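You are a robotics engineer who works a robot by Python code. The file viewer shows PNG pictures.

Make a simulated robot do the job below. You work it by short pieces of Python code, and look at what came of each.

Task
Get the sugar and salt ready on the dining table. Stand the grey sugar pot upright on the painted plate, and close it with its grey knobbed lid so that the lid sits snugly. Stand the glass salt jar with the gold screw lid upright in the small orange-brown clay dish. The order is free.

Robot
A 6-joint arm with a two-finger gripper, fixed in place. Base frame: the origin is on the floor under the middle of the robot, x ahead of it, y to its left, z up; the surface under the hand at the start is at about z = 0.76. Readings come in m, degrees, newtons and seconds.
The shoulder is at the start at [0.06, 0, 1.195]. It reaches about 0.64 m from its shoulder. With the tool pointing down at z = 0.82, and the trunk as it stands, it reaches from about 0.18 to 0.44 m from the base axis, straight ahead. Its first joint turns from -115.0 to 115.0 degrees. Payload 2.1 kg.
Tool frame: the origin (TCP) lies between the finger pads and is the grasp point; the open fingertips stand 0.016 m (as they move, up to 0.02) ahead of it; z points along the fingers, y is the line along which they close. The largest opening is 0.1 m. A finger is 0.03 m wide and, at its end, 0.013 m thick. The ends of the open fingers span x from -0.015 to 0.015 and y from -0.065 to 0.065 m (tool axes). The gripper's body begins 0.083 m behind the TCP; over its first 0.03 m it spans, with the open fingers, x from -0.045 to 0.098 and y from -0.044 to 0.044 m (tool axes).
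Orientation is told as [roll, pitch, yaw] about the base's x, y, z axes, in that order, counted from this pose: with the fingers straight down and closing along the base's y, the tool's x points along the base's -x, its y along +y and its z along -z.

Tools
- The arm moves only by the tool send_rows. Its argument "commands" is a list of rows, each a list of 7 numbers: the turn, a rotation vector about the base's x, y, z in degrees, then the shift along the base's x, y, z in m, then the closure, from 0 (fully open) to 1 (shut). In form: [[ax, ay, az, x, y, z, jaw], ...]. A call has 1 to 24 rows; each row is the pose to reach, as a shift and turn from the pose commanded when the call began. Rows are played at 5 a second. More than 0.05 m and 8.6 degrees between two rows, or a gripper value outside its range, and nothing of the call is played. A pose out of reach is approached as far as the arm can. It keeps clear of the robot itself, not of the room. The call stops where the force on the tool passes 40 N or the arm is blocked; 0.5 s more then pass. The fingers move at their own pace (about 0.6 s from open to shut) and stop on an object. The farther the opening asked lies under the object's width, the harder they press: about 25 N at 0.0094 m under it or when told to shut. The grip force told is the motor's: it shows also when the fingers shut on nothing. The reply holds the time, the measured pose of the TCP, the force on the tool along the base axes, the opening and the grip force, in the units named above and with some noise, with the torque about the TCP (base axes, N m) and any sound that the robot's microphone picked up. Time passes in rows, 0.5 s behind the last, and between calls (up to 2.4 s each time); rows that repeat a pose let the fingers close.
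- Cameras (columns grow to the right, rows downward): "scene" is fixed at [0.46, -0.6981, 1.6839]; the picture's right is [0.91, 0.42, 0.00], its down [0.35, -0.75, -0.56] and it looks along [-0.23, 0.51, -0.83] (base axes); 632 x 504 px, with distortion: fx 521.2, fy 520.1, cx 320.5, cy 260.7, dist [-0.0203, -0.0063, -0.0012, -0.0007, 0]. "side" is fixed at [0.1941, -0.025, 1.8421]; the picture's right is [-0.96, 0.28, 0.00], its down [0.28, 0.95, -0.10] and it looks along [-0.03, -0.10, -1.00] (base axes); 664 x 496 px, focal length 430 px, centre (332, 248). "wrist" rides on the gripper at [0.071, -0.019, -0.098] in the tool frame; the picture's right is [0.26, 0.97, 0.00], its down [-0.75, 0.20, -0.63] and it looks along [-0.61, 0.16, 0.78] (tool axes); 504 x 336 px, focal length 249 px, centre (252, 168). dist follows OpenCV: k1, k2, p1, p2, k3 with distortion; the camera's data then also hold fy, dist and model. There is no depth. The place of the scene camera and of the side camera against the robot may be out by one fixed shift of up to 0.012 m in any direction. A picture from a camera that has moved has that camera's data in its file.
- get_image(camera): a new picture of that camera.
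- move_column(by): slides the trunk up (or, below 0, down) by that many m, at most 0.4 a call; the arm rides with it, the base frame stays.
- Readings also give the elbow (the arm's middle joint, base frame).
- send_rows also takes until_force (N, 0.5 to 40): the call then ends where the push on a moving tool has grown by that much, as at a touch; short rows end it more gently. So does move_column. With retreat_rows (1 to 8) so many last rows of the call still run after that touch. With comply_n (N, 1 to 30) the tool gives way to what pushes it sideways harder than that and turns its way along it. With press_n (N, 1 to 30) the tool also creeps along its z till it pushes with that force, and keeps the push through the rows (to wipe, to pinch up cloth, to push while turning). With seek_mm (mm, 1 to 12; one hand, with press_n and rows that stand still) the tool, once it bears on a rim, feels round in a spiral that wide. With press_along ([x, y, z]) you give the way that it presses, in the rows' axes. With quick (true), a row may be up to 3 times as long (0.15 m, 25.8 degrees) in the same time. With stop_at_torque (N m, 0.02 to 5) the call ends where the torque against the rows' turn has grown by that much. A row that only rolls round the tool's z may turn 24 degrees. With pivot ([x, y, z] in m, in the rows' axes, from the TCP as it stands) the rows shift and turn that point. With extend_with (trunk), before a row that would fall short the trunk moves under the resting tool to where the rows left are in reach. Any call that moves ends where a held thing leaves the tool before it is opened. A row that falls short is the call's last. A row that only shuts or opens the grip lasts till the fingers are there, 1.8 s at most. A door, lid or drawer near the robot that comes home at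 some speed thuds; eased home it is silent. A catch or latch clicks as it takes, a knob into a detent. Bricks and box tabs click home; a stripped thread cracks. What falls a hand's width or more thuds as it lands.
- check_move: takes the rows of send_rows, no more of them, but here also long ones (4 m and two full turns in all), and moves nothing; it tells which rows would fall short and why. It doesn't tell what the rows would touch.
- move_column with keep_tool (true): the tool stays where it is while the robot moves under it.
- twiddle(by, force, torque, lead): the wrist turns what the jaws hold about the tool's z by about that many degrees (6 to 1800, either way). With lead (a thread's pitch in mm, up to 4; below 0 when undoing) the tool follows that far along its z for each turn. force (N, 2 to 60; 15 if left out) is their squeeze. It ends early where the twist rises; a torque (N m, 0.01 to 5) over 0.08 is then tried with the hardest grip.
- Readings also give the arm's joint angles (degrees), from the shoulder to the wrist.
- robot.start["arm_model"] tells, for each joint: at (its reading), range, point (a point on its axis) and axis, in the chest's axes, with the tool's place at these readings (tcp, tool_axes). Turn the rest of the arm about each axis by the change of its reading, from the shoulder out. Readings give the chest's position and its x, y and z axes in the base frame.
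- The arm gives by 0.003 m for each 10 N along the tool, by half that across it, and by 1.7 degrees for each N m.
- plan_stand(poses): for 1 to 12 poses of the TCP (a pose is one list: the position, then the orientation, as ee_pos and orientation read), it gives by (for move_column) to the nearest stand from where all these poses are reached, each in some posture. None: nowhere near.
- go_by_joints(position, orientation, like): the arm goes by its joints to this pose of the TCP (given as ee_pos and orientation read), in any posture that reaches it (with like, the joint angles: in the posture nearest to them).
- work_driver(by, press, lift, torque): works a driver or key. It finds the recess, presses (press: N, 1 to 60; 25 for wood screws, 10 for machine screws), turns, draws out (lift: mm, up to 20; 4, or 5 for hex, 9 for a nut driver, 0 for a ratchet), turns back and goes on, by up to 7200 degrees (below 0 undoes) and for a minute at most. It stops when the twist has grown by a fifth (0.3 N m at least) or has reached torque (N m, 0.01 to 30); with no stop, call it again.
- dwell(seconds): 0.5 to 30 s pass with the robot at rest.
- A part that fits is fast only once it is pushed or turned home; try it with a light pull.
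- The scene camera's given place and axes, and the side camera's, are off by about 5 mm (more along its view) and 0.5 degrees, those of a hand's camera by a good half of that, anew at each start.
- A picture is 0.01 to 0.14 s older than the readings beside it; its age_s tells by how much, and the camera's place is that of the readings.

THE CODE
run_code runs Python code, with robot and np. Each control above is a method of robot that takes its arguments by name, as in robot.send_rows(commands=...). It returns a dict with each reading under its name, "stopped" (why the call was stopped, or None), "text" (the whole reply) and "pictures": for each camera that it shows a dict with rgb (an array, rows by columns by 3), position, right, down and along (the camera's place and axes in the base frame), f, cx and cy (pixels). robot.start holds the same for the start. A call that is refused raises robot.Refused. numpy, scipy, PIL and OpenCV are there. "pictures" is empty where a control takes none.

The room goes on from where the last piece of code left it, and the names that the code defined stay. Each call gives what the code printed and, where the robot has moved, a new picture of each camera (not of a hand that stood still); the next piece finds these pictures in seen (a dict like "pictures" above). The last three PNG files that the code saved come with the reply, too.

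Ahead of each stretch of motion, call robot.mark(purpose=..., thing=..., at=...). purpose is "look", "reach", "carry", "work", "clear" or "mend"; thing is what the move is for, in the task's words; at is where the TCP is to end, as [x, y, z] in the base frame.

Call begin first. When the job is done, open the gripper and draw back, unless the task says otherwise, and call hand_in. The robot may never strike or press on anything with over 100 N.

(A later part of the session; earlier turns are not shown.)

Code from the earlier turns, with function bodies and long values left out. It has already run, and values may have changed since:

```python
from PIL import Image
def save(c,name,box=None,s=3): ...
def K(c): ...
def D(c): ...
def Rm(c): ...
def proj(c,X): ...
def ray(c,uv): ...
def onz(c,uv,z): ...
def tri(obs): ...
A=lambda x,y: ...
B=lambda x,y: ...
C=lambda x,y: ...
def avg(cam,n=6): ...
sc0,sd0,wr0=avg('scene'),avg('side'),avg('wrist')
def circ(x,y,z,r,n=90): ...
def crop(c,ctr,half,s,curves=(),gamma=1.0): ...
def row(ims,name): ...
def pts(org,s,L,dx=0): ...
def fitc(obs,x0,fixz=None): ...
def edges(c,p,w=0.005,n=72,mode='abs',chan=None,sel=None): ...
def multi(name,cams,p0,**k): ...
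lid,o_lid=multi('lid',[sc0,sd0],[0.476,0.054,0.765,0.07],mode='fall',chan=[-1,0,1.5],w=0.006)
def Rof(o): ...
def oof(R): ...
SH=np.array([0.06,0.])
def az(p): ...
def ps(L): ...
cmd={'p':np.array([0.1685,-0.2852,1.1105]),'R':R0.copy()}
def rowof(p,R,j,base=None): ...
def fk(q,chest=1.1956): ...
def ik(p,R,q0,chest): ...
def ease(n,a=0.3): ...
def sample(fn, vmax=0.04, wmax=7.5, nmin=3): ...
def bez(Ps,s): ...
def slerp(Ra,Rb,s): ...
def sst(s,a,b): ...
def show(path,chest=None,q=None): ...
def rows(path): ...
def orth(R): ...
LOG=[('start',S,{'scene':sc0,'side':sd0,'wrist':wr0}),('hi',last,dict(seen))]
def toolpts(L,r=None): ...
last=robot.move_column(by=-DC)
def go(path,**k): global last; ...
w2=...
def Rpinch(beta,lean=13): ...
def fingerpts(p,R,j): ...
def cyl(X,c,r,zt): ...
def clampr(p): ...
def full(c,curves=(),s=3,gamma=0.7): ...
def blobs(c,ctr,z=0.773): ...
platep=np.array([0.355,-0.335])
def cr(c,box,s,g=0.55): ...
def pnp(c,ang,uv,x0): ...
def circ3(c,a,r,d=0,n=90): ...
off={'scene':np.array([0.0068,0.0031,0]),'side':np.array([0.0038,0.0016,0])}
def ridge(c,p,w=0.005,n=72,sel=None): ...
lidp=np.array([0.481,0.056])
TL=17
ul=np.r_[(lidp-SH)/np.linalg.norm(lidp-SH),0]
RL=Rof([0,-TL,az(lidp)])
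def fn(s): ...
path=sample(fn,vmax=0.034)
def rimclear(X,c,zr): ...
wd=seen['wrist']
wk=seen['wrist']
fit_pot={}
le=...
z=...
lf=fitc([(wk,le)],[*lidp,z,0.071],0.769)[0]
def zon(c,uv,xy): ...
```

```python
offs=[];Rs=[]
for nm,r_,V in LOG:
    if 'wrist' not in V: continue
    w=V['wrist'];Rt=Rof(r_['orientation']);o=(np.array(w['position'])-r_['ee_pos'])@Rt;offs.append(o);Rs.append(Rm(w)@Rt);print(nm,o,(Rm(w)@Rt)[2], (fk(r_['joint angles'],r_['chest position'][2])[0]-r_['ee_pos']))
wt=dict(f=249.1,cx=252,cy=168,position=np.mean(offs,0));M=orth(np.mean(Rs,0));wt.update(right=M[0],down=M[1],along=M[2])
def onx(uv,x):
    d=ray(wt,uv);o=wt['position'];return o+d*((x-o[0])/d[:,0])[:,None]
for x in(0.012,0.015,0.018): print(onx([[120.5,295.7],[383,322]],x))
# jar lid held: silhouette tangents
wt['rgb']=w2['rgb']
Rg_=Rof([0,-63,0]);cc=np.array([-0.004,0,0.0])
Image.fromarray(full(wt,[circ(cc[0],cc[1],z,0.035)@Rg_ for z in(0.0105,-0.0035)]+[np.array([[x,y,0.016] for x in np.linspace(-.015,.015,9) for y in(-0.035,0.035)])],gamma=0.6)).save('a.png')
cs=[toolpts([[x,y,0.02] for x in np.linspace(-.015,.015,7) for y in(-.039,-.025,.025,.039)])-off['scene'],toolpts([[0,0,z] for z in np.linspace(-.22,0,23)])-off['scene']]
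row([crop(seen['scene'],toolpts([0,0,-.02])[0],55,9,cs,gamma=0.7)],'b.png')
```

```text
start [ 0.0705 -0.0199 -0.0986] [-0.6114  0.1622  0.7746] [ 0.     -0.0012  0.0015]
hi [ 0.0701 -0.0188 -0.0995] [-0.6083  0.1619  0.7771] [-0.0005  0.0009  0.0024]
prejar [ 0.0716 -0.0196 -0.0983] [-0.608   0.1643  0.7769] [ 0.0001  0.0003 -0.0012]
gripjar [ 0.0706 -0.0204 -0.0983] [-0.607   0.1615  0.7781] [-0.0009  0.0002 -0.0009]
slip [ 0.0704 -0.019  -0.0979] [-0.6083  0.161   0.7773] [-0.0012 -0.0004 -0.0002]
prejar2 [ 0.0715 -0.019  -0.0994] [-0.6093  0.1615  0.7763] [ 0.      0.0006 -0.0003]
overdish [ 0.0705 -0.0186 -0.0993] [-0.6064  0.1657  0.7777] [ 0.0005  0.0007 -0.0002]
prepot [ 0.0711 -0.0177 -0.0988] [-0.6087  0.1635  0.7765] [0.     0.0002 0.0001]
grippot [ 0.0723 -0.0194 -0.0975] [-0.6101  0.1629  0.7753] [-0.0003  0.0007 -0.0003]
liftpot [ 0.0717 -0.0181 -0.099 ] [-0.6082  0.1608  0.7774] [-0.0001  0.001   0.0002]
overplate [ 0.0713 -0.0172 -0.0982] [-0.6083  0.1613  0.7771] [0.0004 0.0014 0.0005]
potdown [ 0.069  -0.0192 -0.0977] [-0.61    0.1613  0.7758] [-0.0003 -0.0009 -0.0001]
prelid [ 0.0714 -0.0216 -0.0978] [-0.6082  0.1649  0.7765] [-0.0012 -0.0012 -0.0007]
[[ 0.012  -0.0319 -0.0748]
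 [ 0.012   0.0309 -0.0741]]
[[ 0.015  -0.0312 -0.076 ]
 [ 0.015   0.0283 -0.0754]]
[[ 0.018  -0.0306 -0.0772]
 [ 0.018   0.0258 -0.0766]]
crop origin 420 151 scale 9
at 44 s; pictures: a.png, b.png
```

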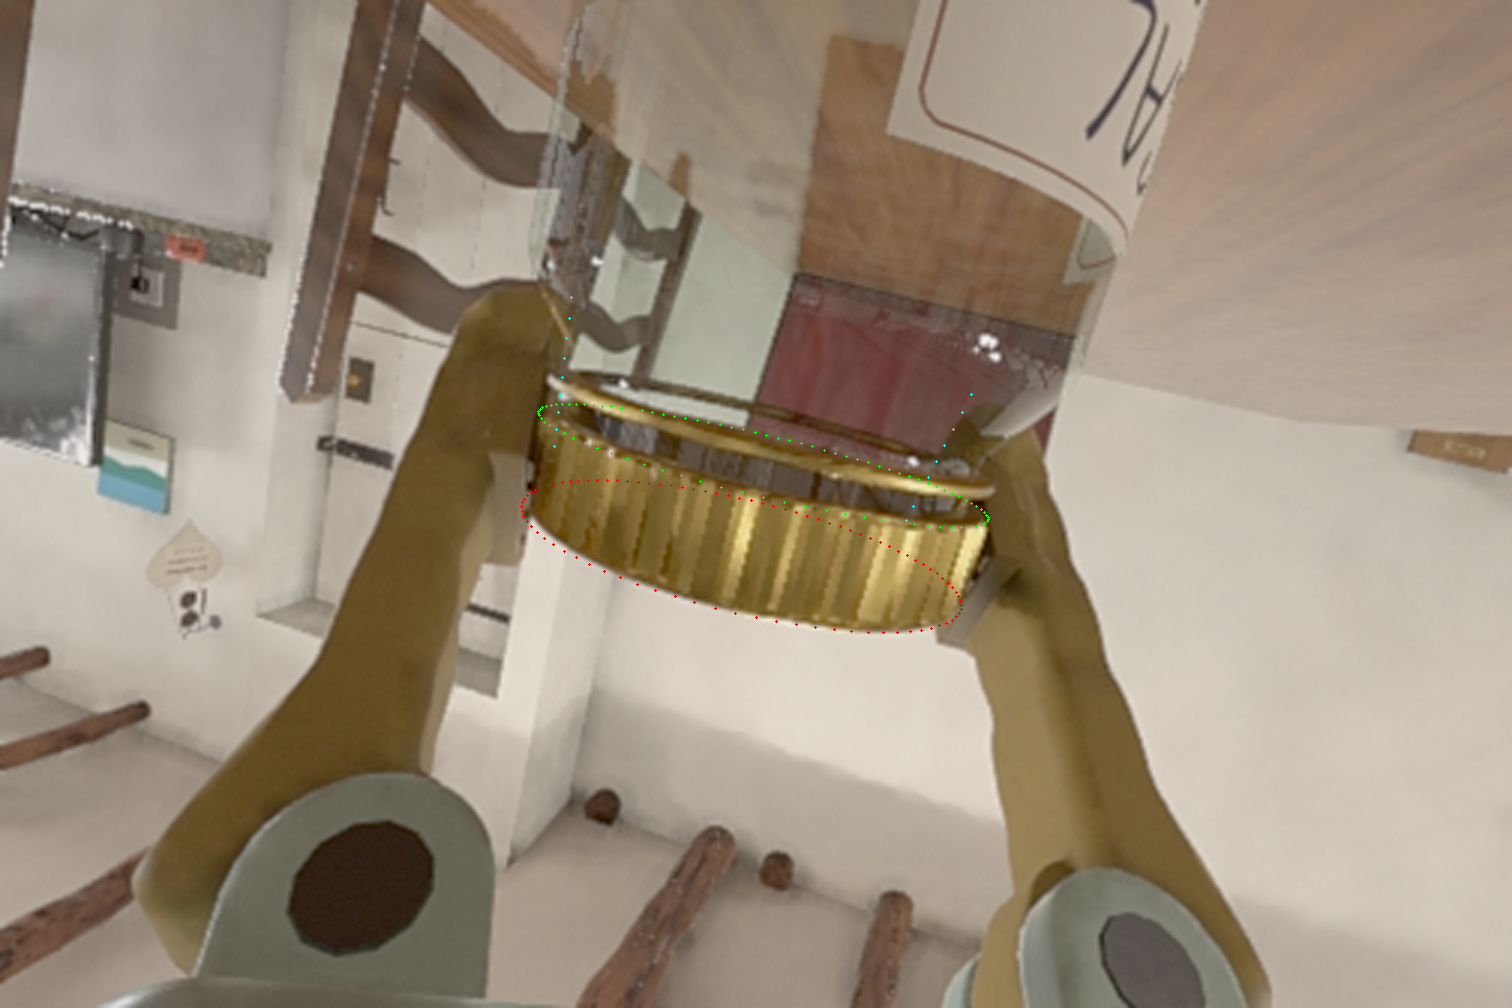

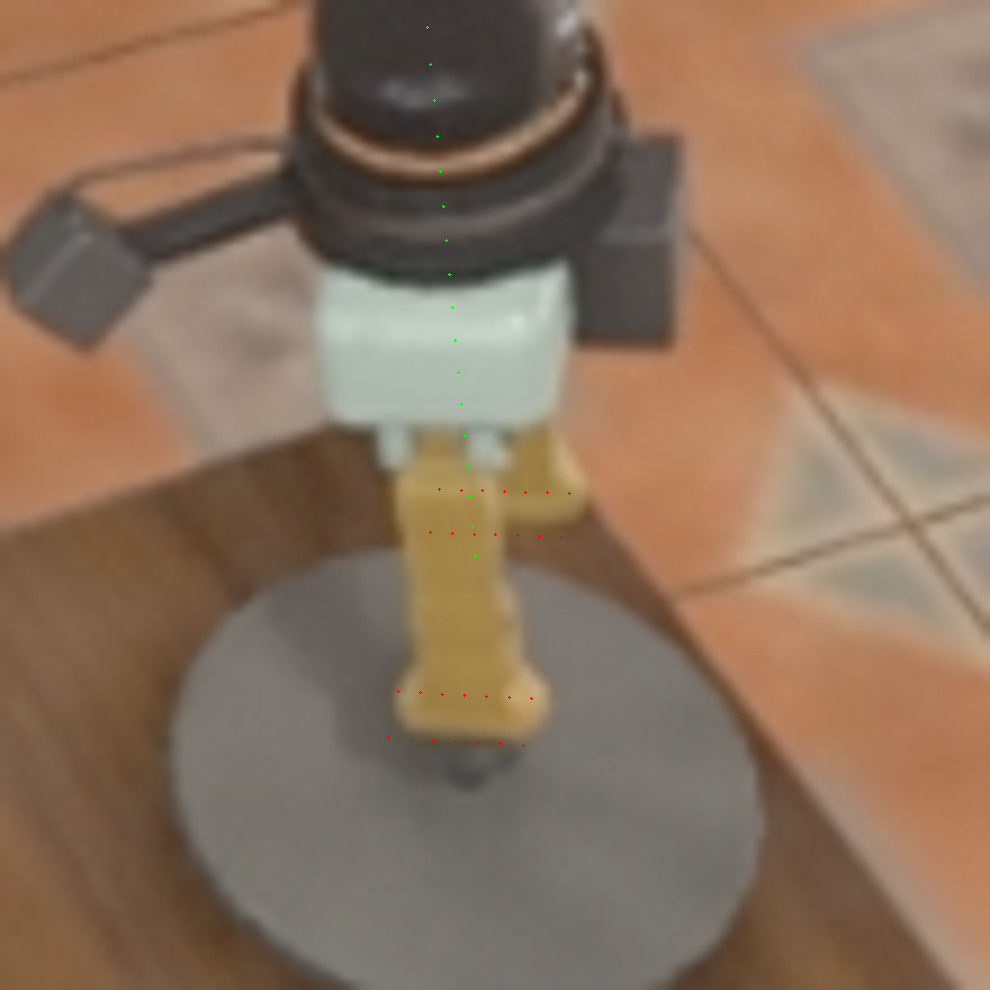

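```python
lidp=np.array([0.481,0.0526]);GL=np.r_[lidp,0.7945]-0.002*ul;p0=cmd['p'].copy()
path=sample(lambda s:(bez([p0,GL],s),RL,0.5),vmax=0.014)
r=go(path)
if r['stopped'] is None and np.linalg.norm(r['ft_force'])<3:
    wo=robot.get_image(camera='wrist')['pictures']['wrist']
    r=go([(GL,RL,j) for j in(0.66,0.8,1.0)])
    w=robot.get_image(camera='wrist')['pictures']['wrist']
    row([cr(c,(100,20,400,260),3,0.6) for c in(wo,w)],'a.png')
```

```text
time_s: 45.8
ee_pos: [0.4789, 0.0525, 0.7963]
orientation: [-0.1, -17.0, 7.3]
ft_force: [0.0, 0.0, -0.1]
wrist_torque: [-0.01, 0.0, 0.02]
finger_gap: 0.0502
grip_force: 0.1
joint angles: [-7.1, 49.0, 0.0, 81.9, 0.0, 32.1, -0.2]
chest position: [0.0001, -0.0001, 0.9944]
time_s: 47.3
ee_pos: [0.4781, 0.0528, 0.7948]
orientation: [-0.1, -17.0, 7.3]
ft_force: [-0.1, -0.7, 0.4]
mean force: [-0.07, 0.05, 0.11]
wrist_torque: [0.01, 0.02, 0.02]
finger_gap: 0.0162
grip_force: 24.9
joint angles: [-7.2, 49.1, 0.0, 81.8, -0.1, 32.1, -0.1]
chest position: [0.0003, -0.0001, 0.9944]
at 47 s; pictures: scene, wrist, side, a.png
```

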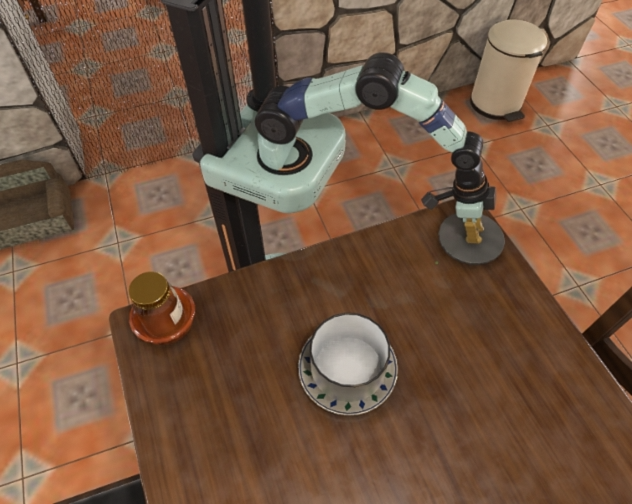

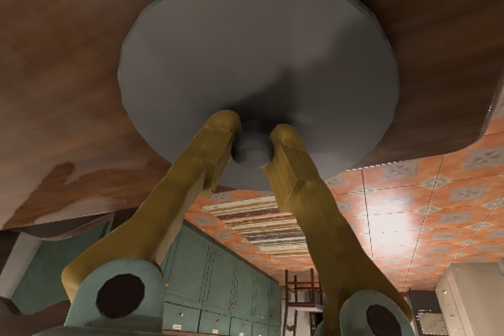

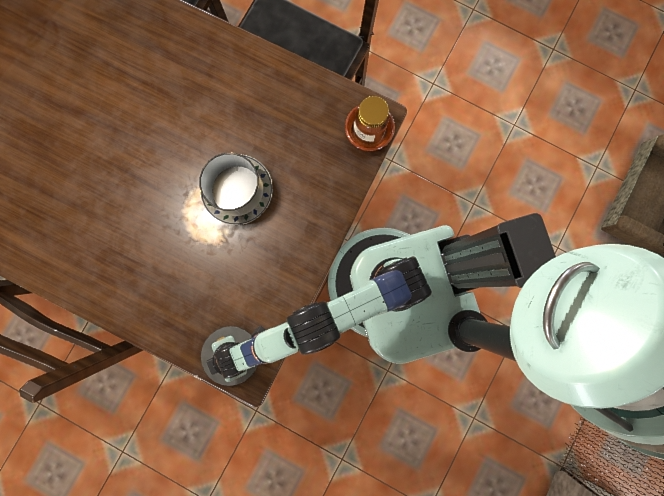

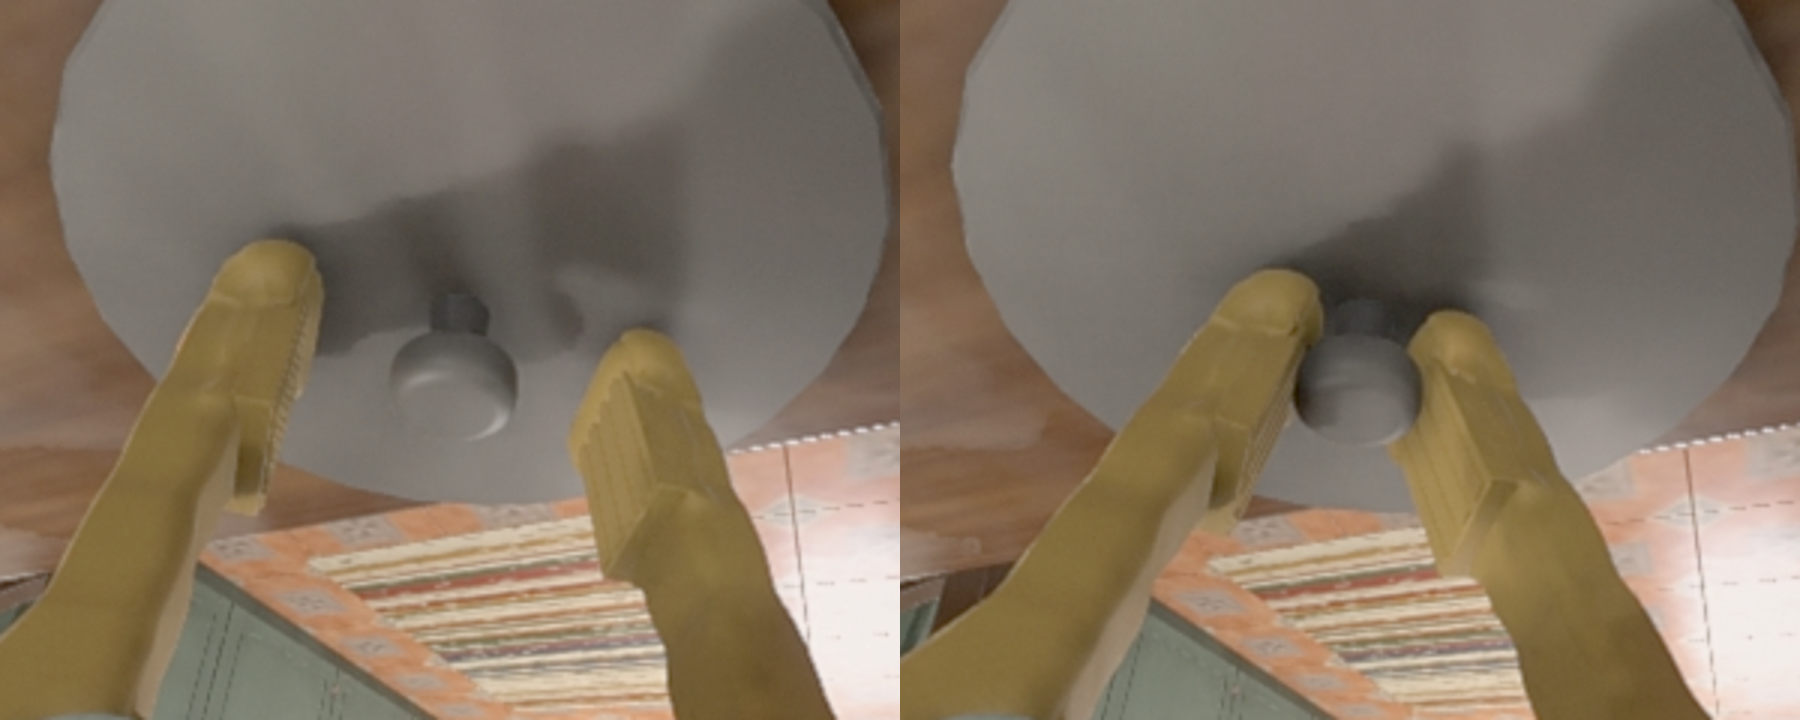

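```python
LOG.append(('griplid',last,dict(seen)));wgl=seen['wrist']
pc=np.array([0.3556,-0.3357]);up=np.r_[(pc-SH)/np.linalg.norm(pc-SH),0]
HL=np.r_[pc,0.910]-0.0025*up;p0=cmd['p'].copy()
def fn(s):
    p=bez([p0,p0+[0,0,0.10],(p0+HL)/2+[0.01,0.05,0.085],HL+[0.012,0.04,0.018],HL],s);return p,Rof([0,-TL,az(p)+(oof(RL)[2]-az(p0))*(1-s)]),1.
path=sample(fn,vmax=0.028);show(path[::2])
print([(round(float(np.linalg.norm(p[:2]-pc)),3),round(float(p[2]-0.0375-0.858),3)) for p,_,_ in path])
ck=robot.check_move(commands=rows(path))['text'];print(len(path),ck)
ok=all(p[2]-0.0375-0.858>0.012 for p,_,_ in path if np.linalg.norm(p[:2]-pc)<0.18)
if ck.startswith('every') and ok:
    robot.mark(purpose='carry',thing='grey knobbed lid onto the sugar pot',at=[float(HL[0]),float(HL[1]),0.886])
    r=go(path)
```

```text
[0.479 0.052 0.798] [  0. -17.   8.] 1.0 q [-7. 49. 81.  0. 33. -1.] cam [0.368 0.009 0.884] 
[0.477 0.048 0.823] [ -0. -17.   7.] 1.0 q [-6. 45. 81.  0. 37. -1.] cam [0.365 0.006 0.908] 
[0.469 0.024 0.858] [ -0. -17.   4.] 1.0 q [-3. 38. 84.  0. 41. -1.] cam [ 0.355 -0.011  0.944] 
[ 0.455 -0.017  0.886] [  0. -17.  -2.] 1.0 q [ 3. 31. 87.  0. 45. -0.] cam [ 0.338 -0.041  0.972] 
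[ 0.439 -0.065  0.903] [  0. -17. -10.] 1.0 q [10. 27. 89.  0. 47. -0.] cam [ 0.319 -0.074  0.989] 
[ 0.422 -0.115  0.914] [ -0. -17. -17.] 1.0 q [18. 25. 89.  0. 49. -0.] cam [ 0.303 -0.107  1.   ] 
[ 0.406 -0.165  0.92 ] [  0. -17. -25.] 1.0 q [26. 26. 87.  0. 51. -0.] cam [ 0.289 -0.141  1.006] 
[ 0.39  -0.216  0.922] [  0. -17. -33.] 1.0 q [33. 28. 81.  0. 53. -0.] cam [ 0.277 -0.176  1.008] 
[ 0.374 -0.266  0.921] [ -0. -17. -40.] 1.0 q [40. 34. 73.  0. 57. -0.] cam [ 0.268 -0.213  1.007] 
[ 0.362 -0.308  0.917] [  0. -17. -45.] 1.0 q [46. 40. 63.  0. 60. -0.] cam [ 0.26  -0.244  1.003] 
[ 0.355 -0.331  0.911] [  0. -17. -48.] 1.0 q [48. 45. 56. -0. 63. -0.] cam [ 0.257 -0.263  0.997] 
[(0.407, -0.097), (0.406, -0.088), (0.402, -0.073), (0.393, -0.055), (0.378, -0.038), (0.357, -0.022), (0.333, -0.01), (0.309, 0.0), (0.283, 0.008), (0.257, 0.014), (0.231, 0.019), (0.204, 0.022), (0.178, 0.025), (0.151, 0.026), (0.124, 0.027), (0.097, 0.027), (0.072, 0.026), (0.048, 0.024), (0.029, 0.021), (0.014, 0.018), (0.005, 0.016), (0.002, 0.015)]
22 every row is in reach
time_s: 52.0
ee_pos: [0.3524, -0.3351, 0.9125]
orientation: [0.1, -16.8, -48.6]
ft_force: [0.3, 0.5, -1.8]
wrist_torque: [0.02, 0.04, 0.04]
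finger_gap: 0.0161
grip_force: 25.2
joint angles: [48.7, 45.6, 0.0, 54.0, 0.1, 63.5, -0.2]
chest position: [0.0003, -0.0005, 0.9944]
at 52 s; pictures: scene, wrist, side
```

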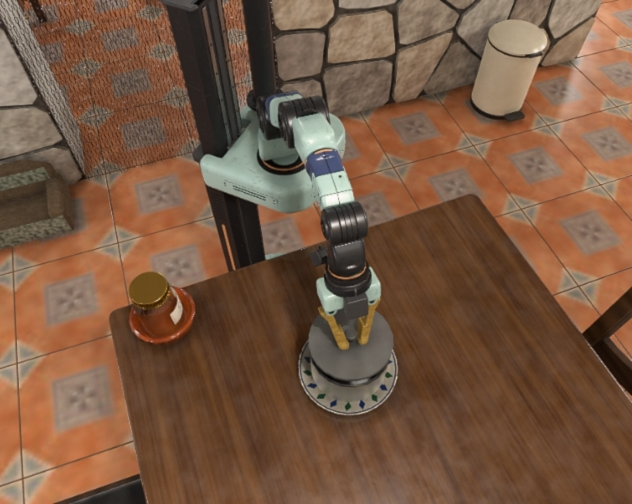

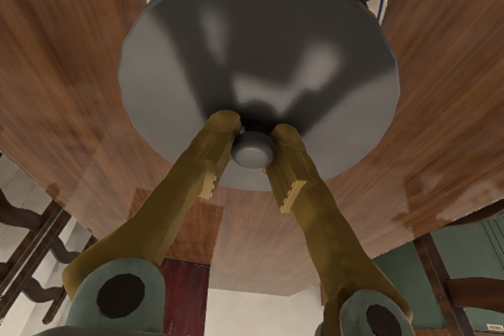

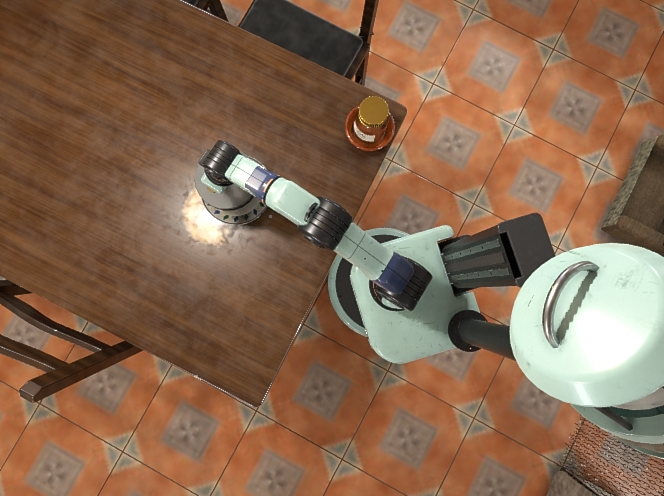

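```python
LOG.append(('overpot',last,dict(seen)))
def tcp_est(r_,w):
    Rt=Rof(r_['orientation']);L=[np.array(r_['ee_pos']),fk(r_['joint angles'],r_['chest position'][2])[0],np.array(w['position'])-Rt@wt['position']];print(L);return np.mean(L,0)
t=tcp_est(last,seen['wrist']);t0=tcp_est(LOG[-2][1],wgl);print(cmd['p'])
zl=0.769+t[2]-t0[2];print('lid top z',zl)
ims=[]
for k in off:
    f=fit_pot[k][0]
    ims.append(crop(seen[k],[*f[:2],0.87],50,9,[circ(*f),circ(*f[:2],zl,0.0712)],gamma=.7))
row(ims,'a.png')
row([cr(c,(100,0,420,240),3,0.6) for c in(wgl,seen['wrist'])],'b.png')
```

```text
[array([ 0.3524, -0.3351,  0.9125]), array([ 0.3538, -0.3338,  0.9113]), array([ 0.3545, -0.3333,  0.9113])]
[array([0.4781, 0.0528, 0.7948]), array([0.4777, 0.0526, 0.7951]), array([0.4777, 0.053 , 0.795 ])]
[ 0.3539 -0.3338  0.91  ]
lid top z 0.8857438639896797
crop origin 300 294 scale 9
crop origin 177 130 scale 9
at 52 s; pictures: a.png, b.png
```

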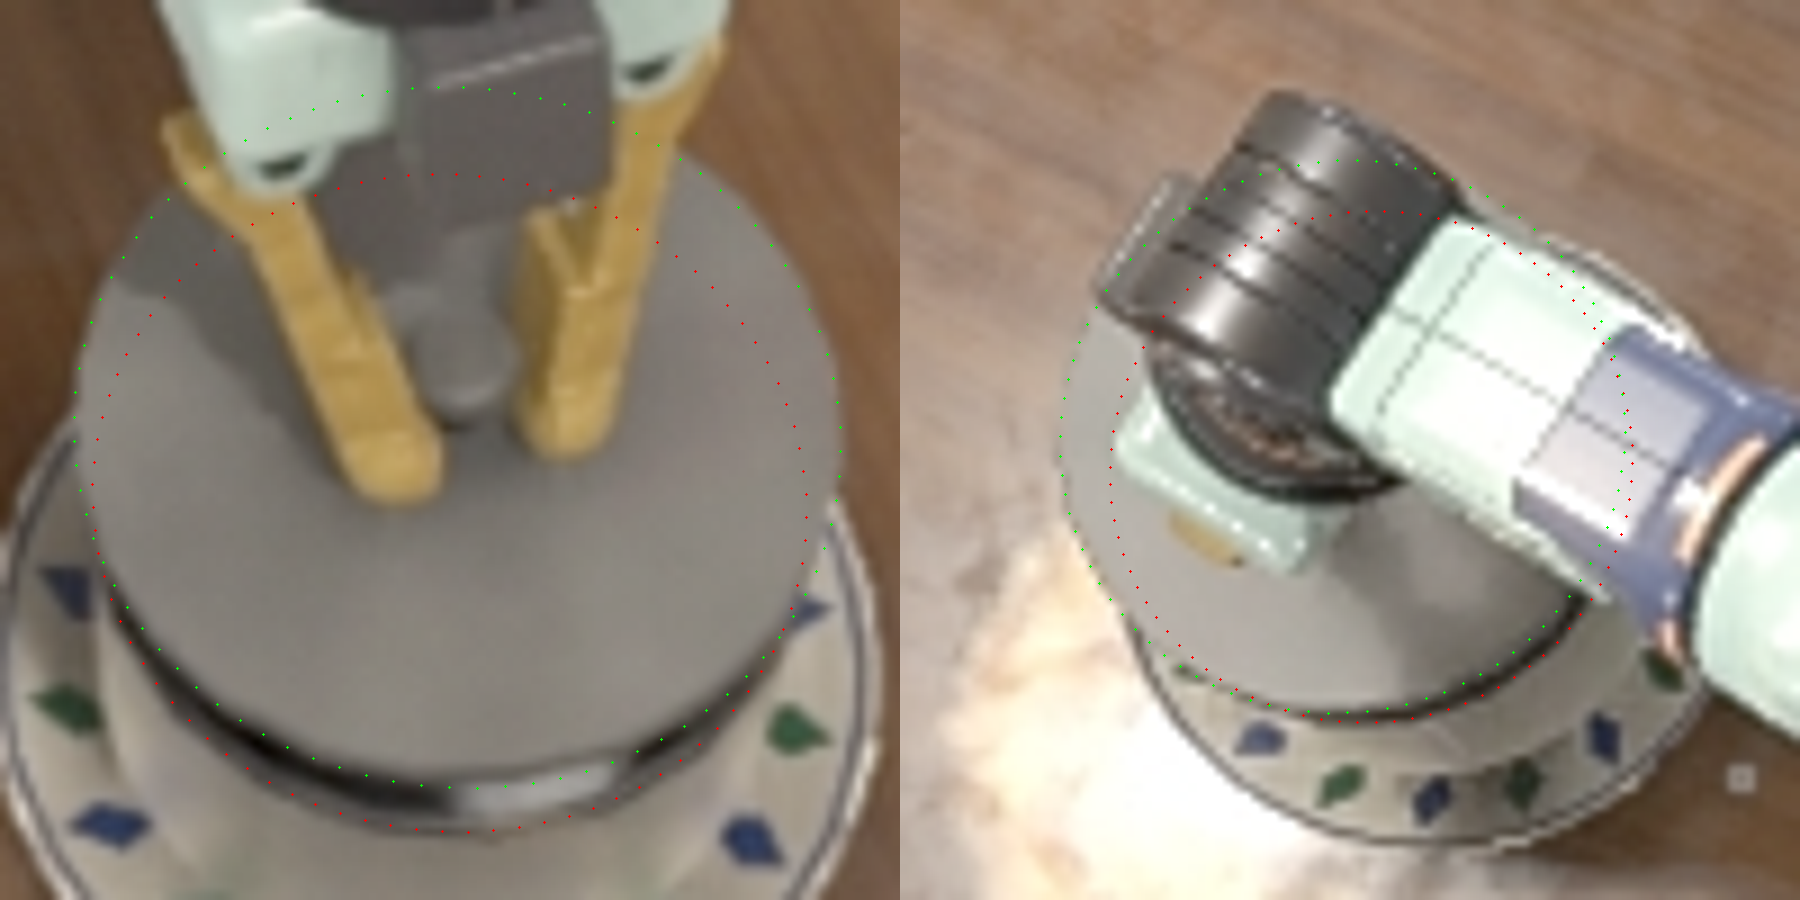

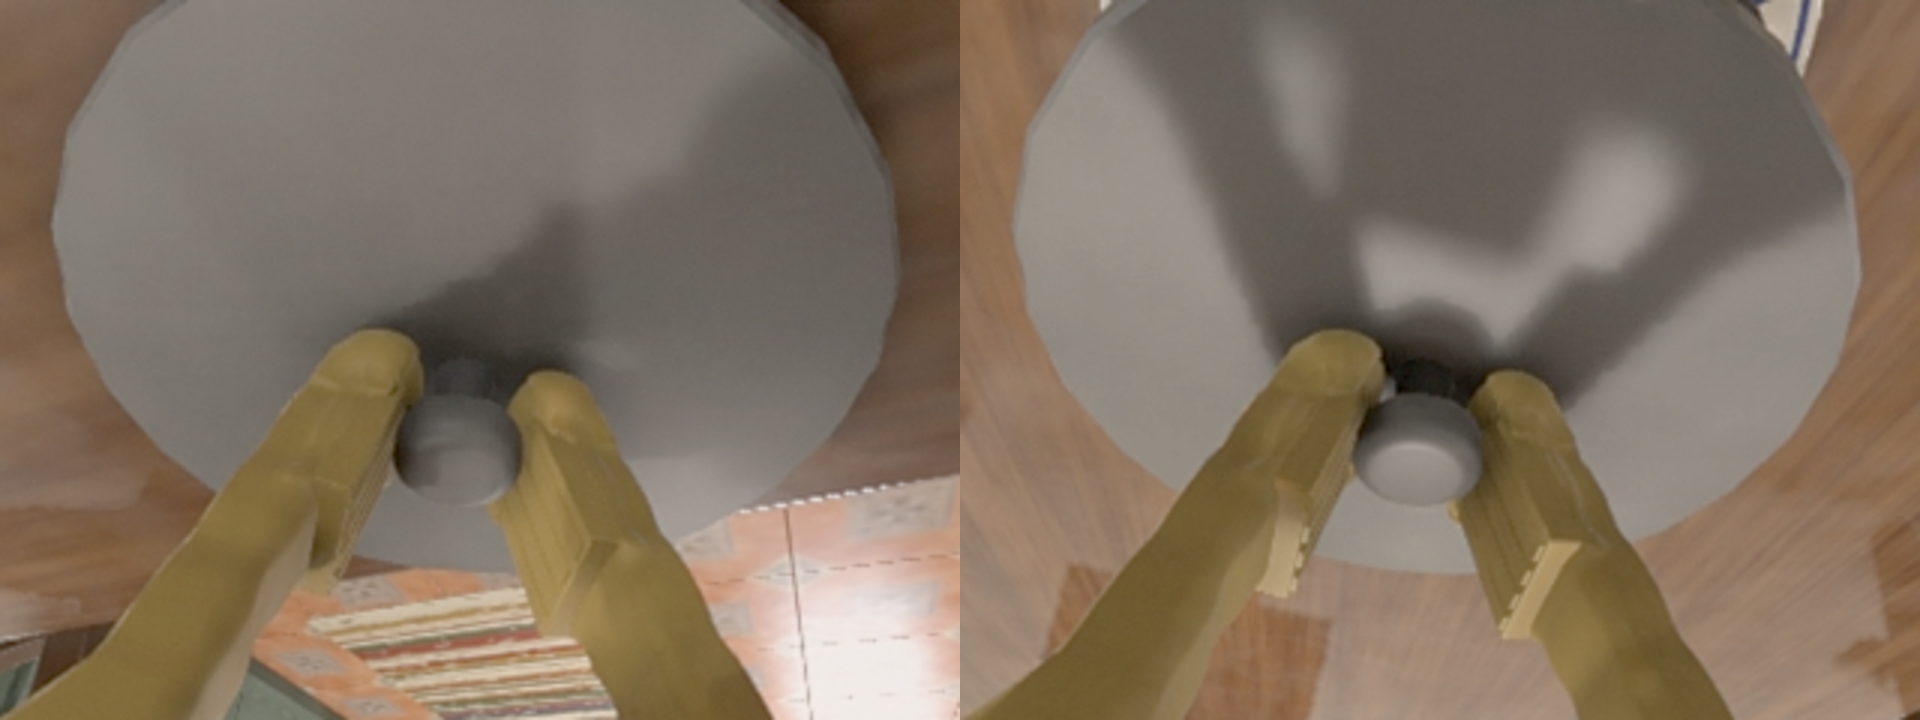

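```python
p0=cmd['p'].copy();RLp=cmd['R']
path=[(np.r_[p0[:2],z],RLp,1.) for z in(0.906,0.902,0.899,0.896,0.894,0.892,0.890,0.888,0.8865,0.885,0.8835,0.882,0.880)]
r=go(path,until_force=6)
if r['stopped']: cmd['p'],cmd['R']=np.r_[p0[:2],last['ee_pos'][2]],RLp
```

```text
time_s: 55.3
ee_pos: [0.3527, -0.3347, 0.8859]
orientation: [0.2, -16.8, -48.5]
ft_force: [0.7, 0.2, 0.7]
wrist_torque: [-0.03, 0.0, 0.0]
finger_gap: 0.0161
grip_force: 25.5
joint angles: [48.9, 46.3, 0.0, 59.9, 0.2, 56.9, -0.4]
chest position: [0.0001, -0.0003, 0.9944]
stopped in row 13: the force on the tool changed by as much as was asked; the commanded pose now lies on the row's line, as far along as the tool got
at 55 s; pictures: scene, wrist, side
```

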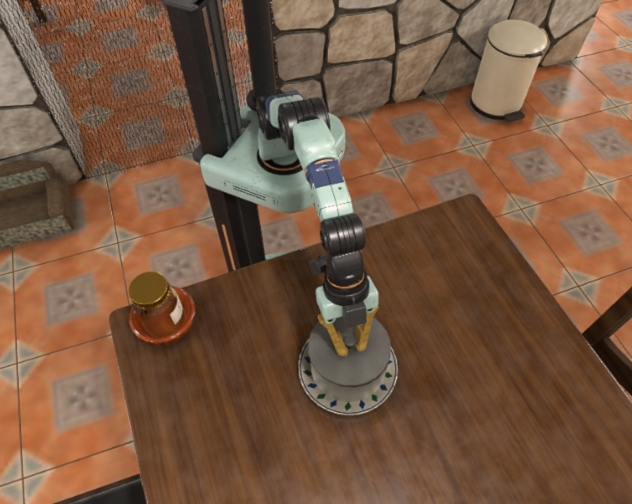

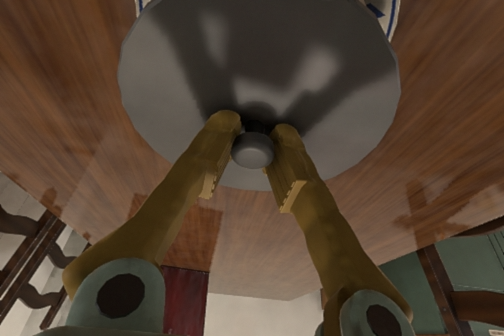

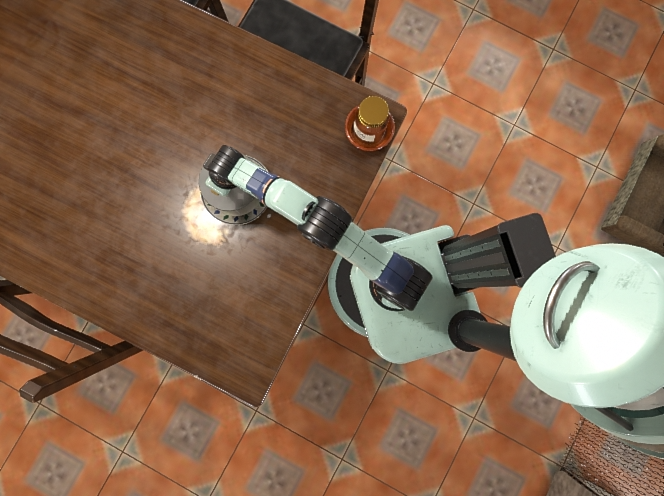

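```python
LOG.append(('lidon',last,dict(seen)));t1=tcp_est(last,seen['wrist']);wa=seen['wrist']
p0=cmd['p'].copy()
robot.mark(purpose='work',thing='grey knobbed lid, pressed home on the sugar pot',at=list(map(float,p0)))
r=go([(p0-[0,0,d],RLp,1.) for d in(0.002,0.004,0.005,0.005)])
wb=robot.get_image(camera='wrist')['pictures']['wrist'];t2=tcp_est(last,wb)
row([cr(c,(100,0,420,240),3,0.6) for c in(wa,wb)],'b.png')
```

```text
[array([ 0.3527, -0.3347,  0.8859]), array([ 0.3527, -0.3345,  0.8857]), array([ 0.3537, -0.3333,  0.8847])]
time_s: 56.2
ee_pos: [0.3527, -0.3346, 0.8858]
orientation: [0.1, -17.2, -48.5]
ft_force: [1.4, -1.9, 8.8]
wrist_torque: [0.03, -0.01, -0.01]
finger_gap: 0.0161
grip_force: 24.5
joint angles: [48.9, 46.3, 0.0, 60.3, 0.2, 56.3, -0.5]
chest position: [-0.001, 0.0005, 0.9952]
[array([ 0.3527, -0.3346,  0.8858]), array([ 0.3531, -0.3349,  0.8853]), array([ 0.3534, -0.3346,  0.8847])]
at 56 s; pictures: scene, wrist, side, b.png
```

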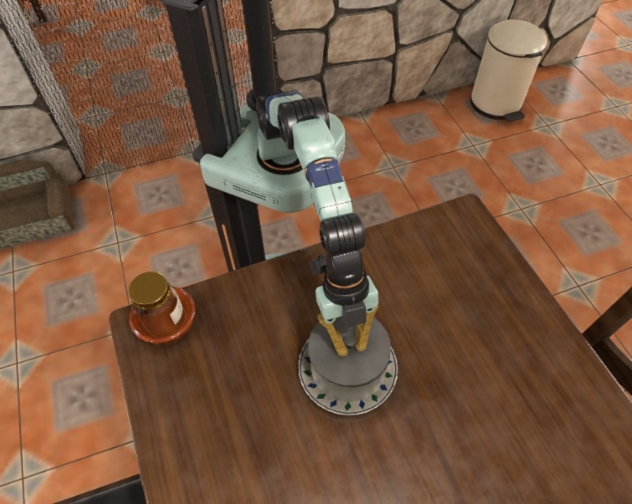

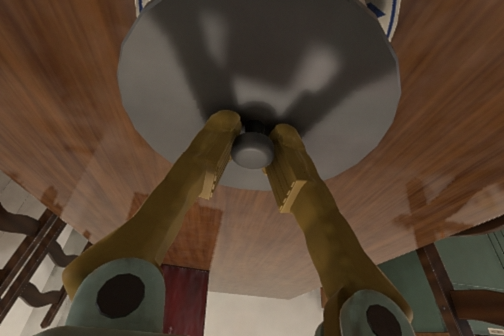

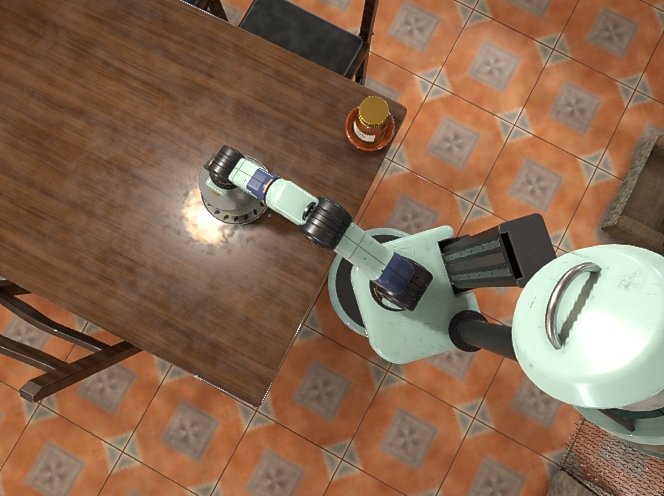

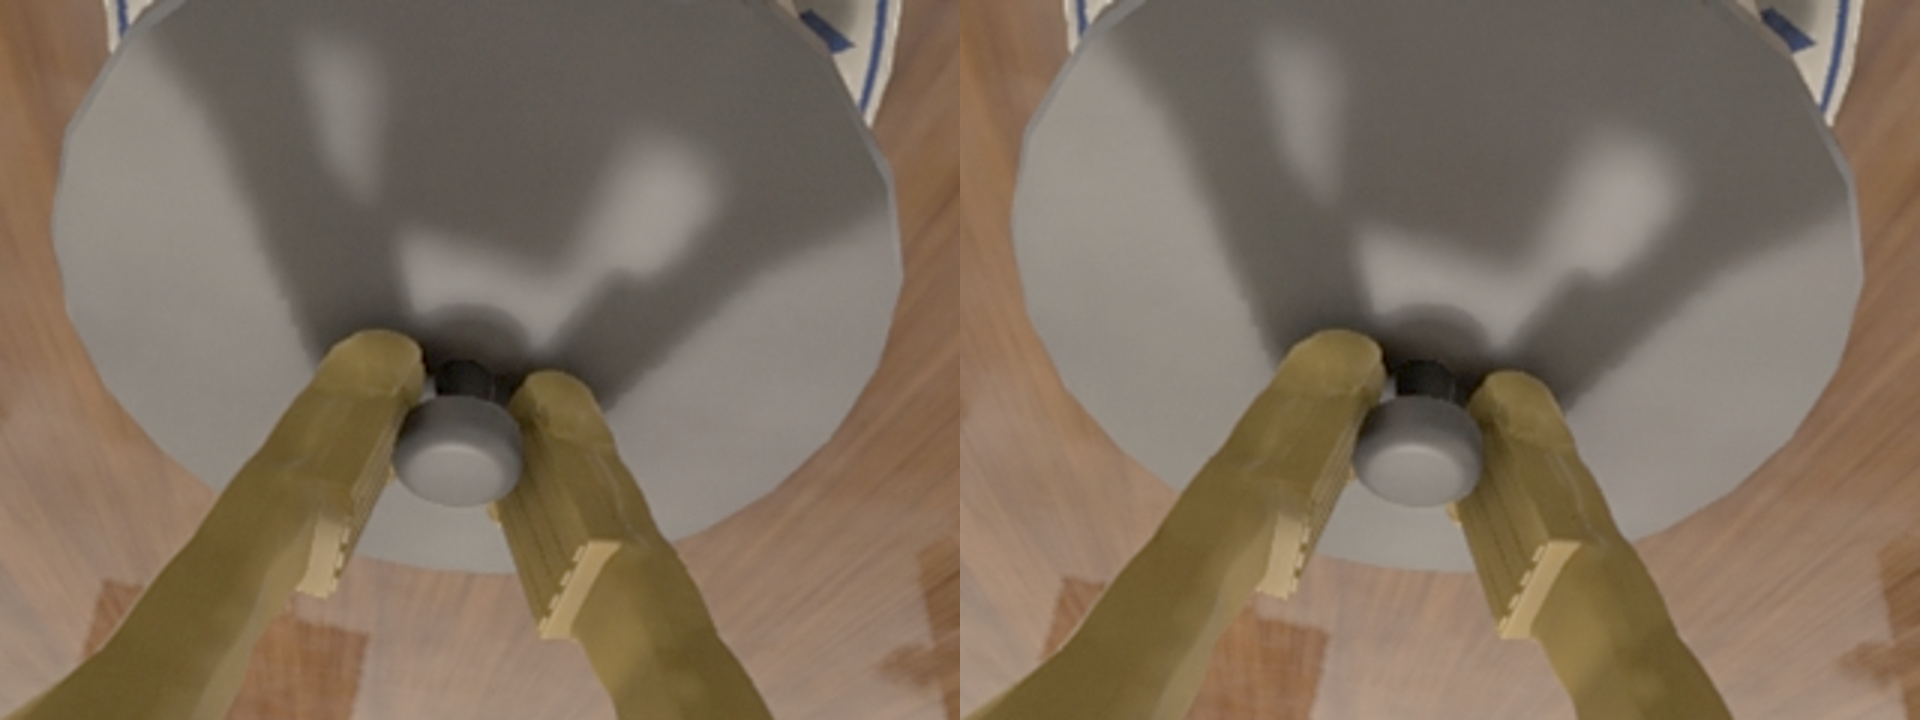

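```python
Image.fromarray(cr(wb,(320,0,420,110),10,0.6)).save('a.png')
le2=pts((100,0),3,[(66,135),(52,225),(65,310),(103,385),(165,455),(240,505),(400,565),(500,572),(700,540),(780,492),(848,428),(888,358),(903,275)])
wbt=dict(wb);wbt['position']=t2+Rof(last['orientation'])@wt['position']
for z in(0.857,0.859,0.861,0.863):print(fitc([(wbt,le2)],[*pc,z,0.071],z))
rd=LOG[[l[0] for l in LOG].index('potdown')][1];td=tcp_est(rd,wd);wdt=dict(wd);wdt['position']=td+Rof(rd['orientation'])@wt['position']
for RV in(0.0675,0.068):
    pnp(wdt,[134,116,98,80,26,8,-10,-28,-46,152,170,188,206,224,242,260],pts((214,0),5,[(843,352),(1110,253),(1322,258),(1440,345),(1340,765),(1220,897),(1095,1003),(965,1092),(835,1165),(567,526),(375,735),(260,928),(241,1073),(277,1175),(365,1230),(468,1250)]),[*platep,.855])
f=fitc([(wbt,le2)],[*pc,z,0.071],0.8595)[0]
Image.fromarray(full(wbt,[circ(*f,n=200),circ(*f[:2],f[2]-0.004,f[3],n=200)],s=8,gamma=0.6)[:900,2400:3400]).save('b.png')
row([crop(seen[k],[*fit_pot[k][0][:2],0.85],55,8,gamma=.7) for k in off],'c.png')
```

```text
(array([ 0.3601, -0.3394,  0.857 ,  0.0757]), np.float64(0.7612954967190866))
(array([ 0.3584, -0.3381,  0.859 ,  0.0742]), np.float64(0.7462684929868206))
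(array([ 0.3567, -0.3368,  0.861 ,  0.0727]), np.float64(0.7312397924391543))
(array([ 0.355 , -0.3356,  0.863 ,  0.0712]), np.float64(0.7162081697373938))
[array([ 0.2869, -0.3482,  0.8381]), array([ 0.2866, -0.3491,  0.838 ]), array([ 0.2874, -0.3501,  0.8374])]
rim ctr [ 0.355  -0.336   0.8562] axis [-0.0004  0.0091  1.    ] tilt 0.5 yaw 3.4 rms 0.96
rim ctr [ 0.3559 -0.3364  0.8556] axis [-0.0004  0.0091  1.    ] tilt 0.5 yaw 3.4 rms 0.96
crop origin 294 294 scale 8
crop origin 174 127 scale 8
at 56 s; pictures: a.png, b.png, c.png
```

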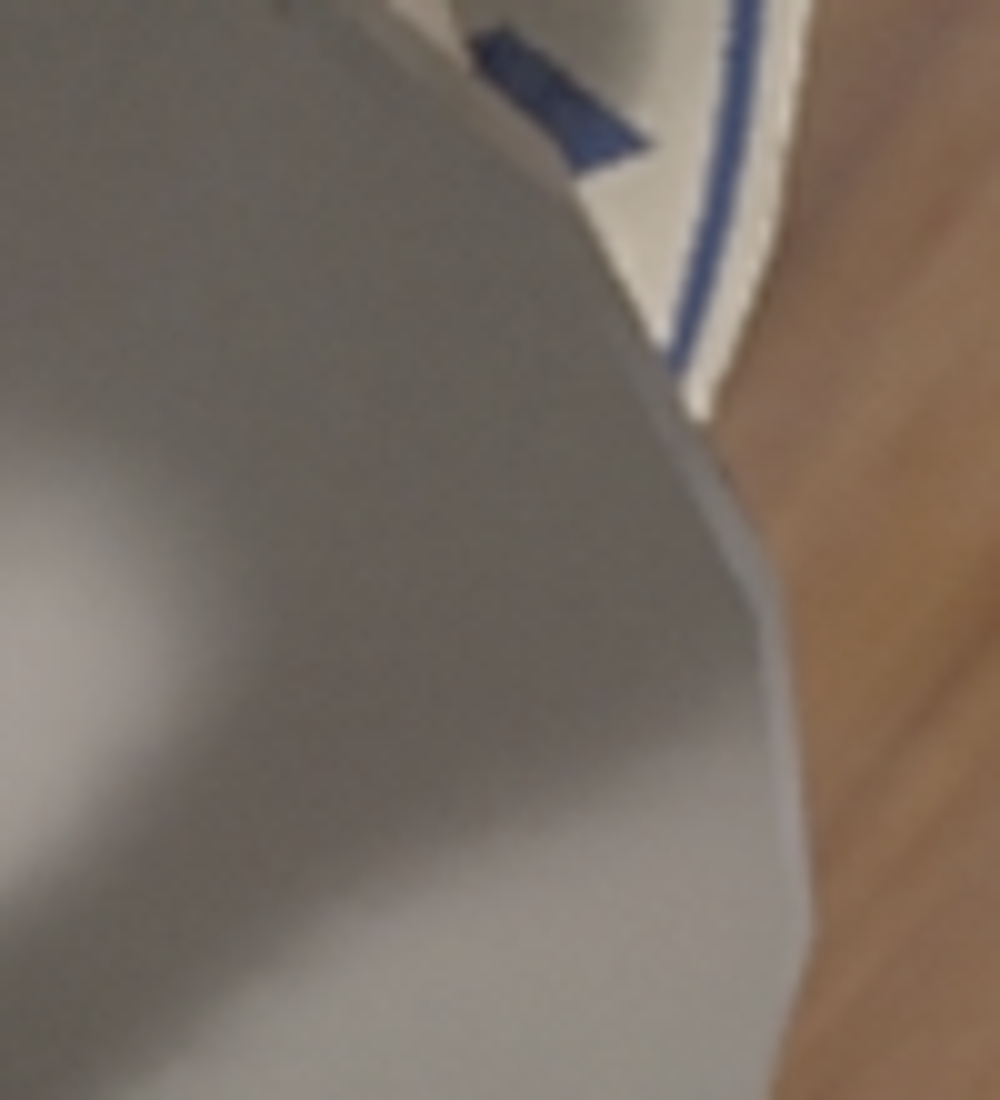

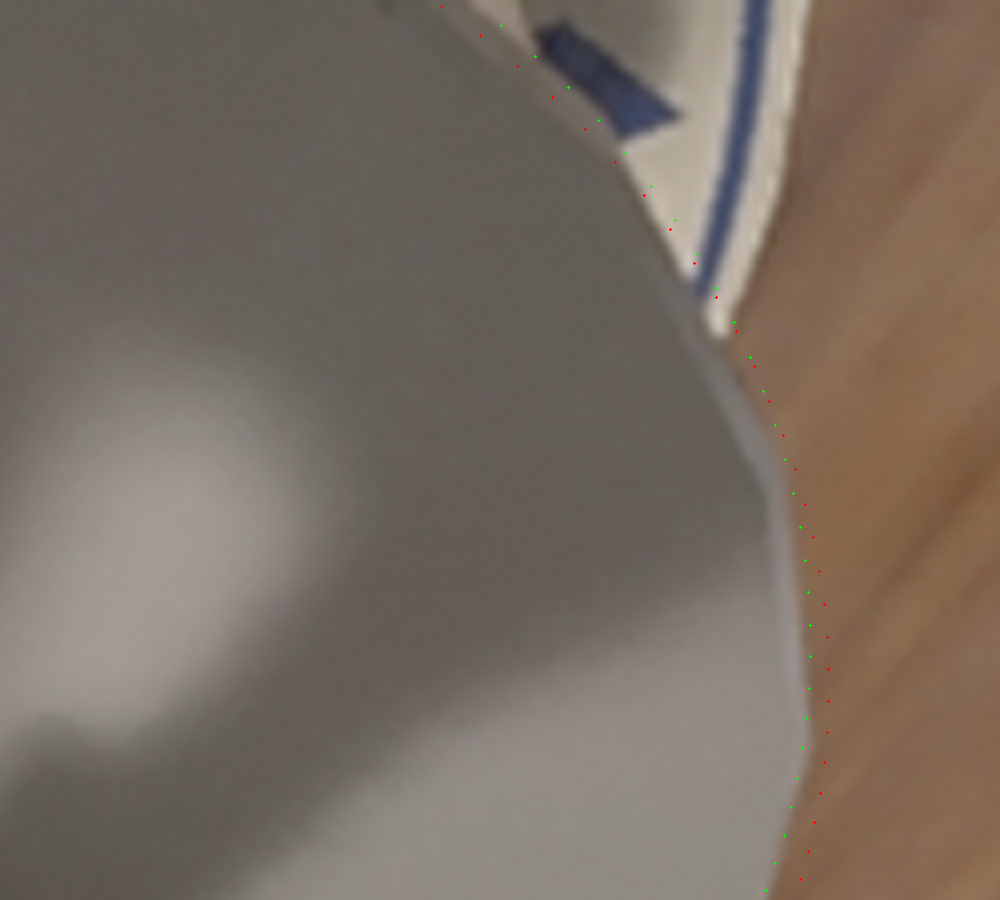

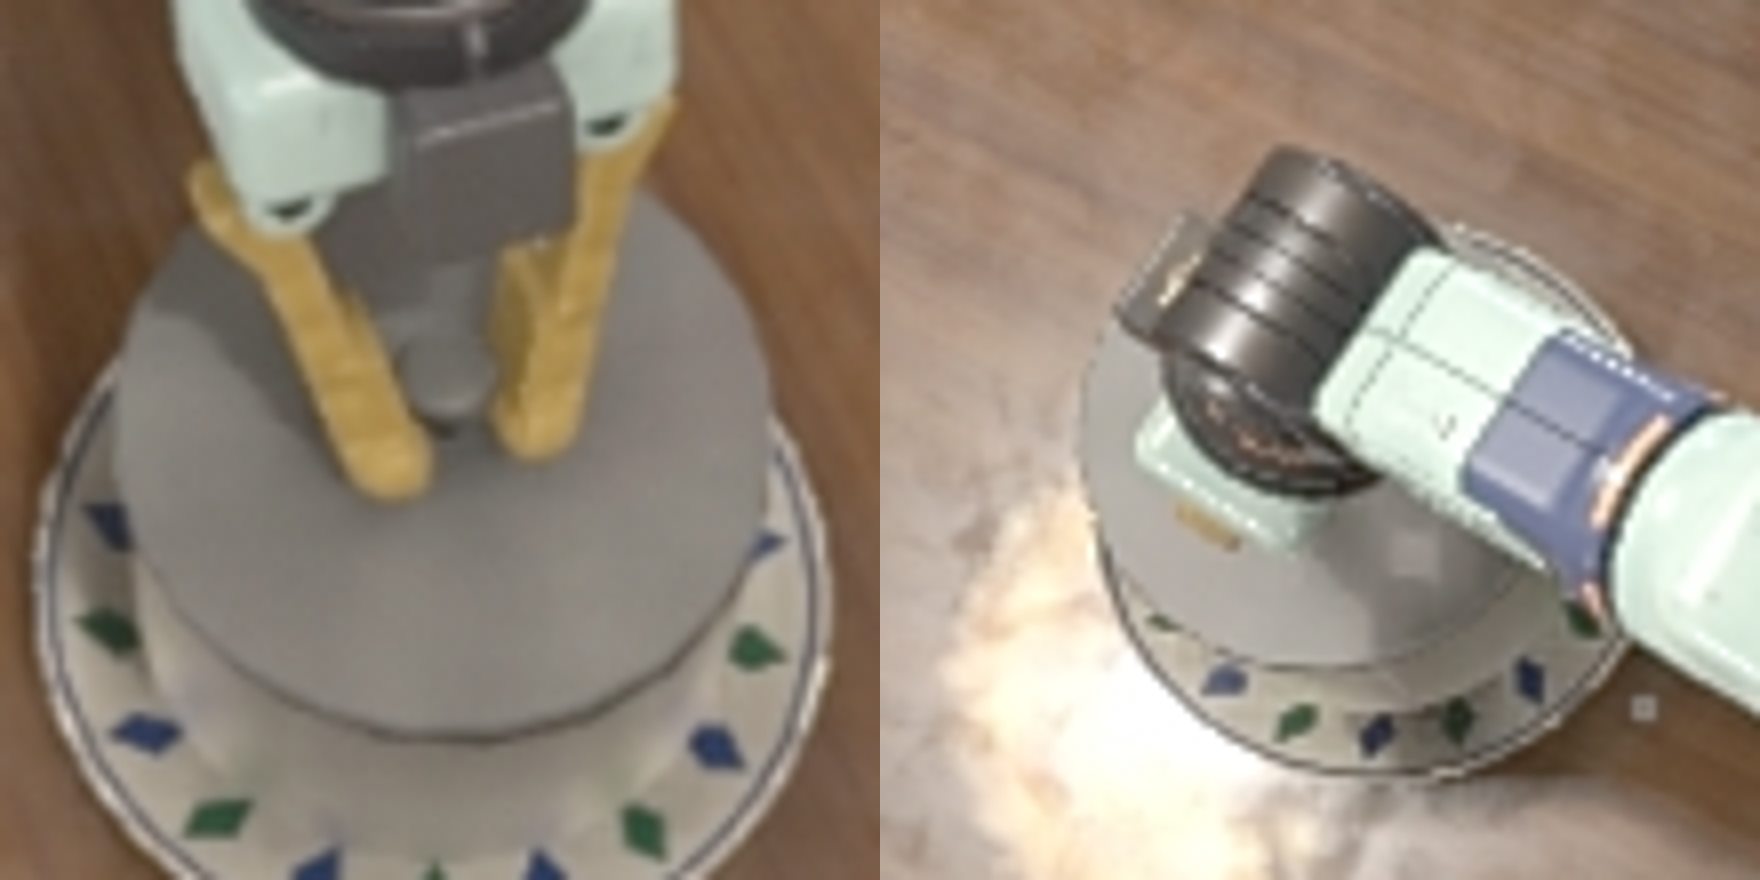

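```python
p1=cmd['p'].copy()
r=go([(p1-(np.array([0,0,1.])+0.3*up)*d,RLp,1.) for d in(0.002,0.004,0.006)])
wc=robot.get_image(camera='wrist')['pictures']['wrist'];t3=tcp_est(last,wc)
row([cr(c,(100,0,420,240),3,0.6) for c in(wb,wc)],'b.png')
```

```text
time_s: 57.1
ee_pos: [0.3524, -0.3344, 0.8854]
orientation: [0.2, -17.8, -48.6]
ft_force: [5.3, -4.2, 23.4]
wrist_torque: [0.08, -0.04, 0.01]
finger_gap: 0.0155
grip_force: 24.9
joint angles: [49.0, 45.8, 0.0, 61.6, 0.4, 54.9, -0.6]
chest position: [-0.002, 0.0017, 0.995]
[array([ 0.3524, -0.3344,  0.8854]), array([ 0.3534, -0.3355,  0.8845]), array([ 0.3532, -0.3345,  0.8858])]
at 57 s; pictures: scene, wrist, side, b.png
```

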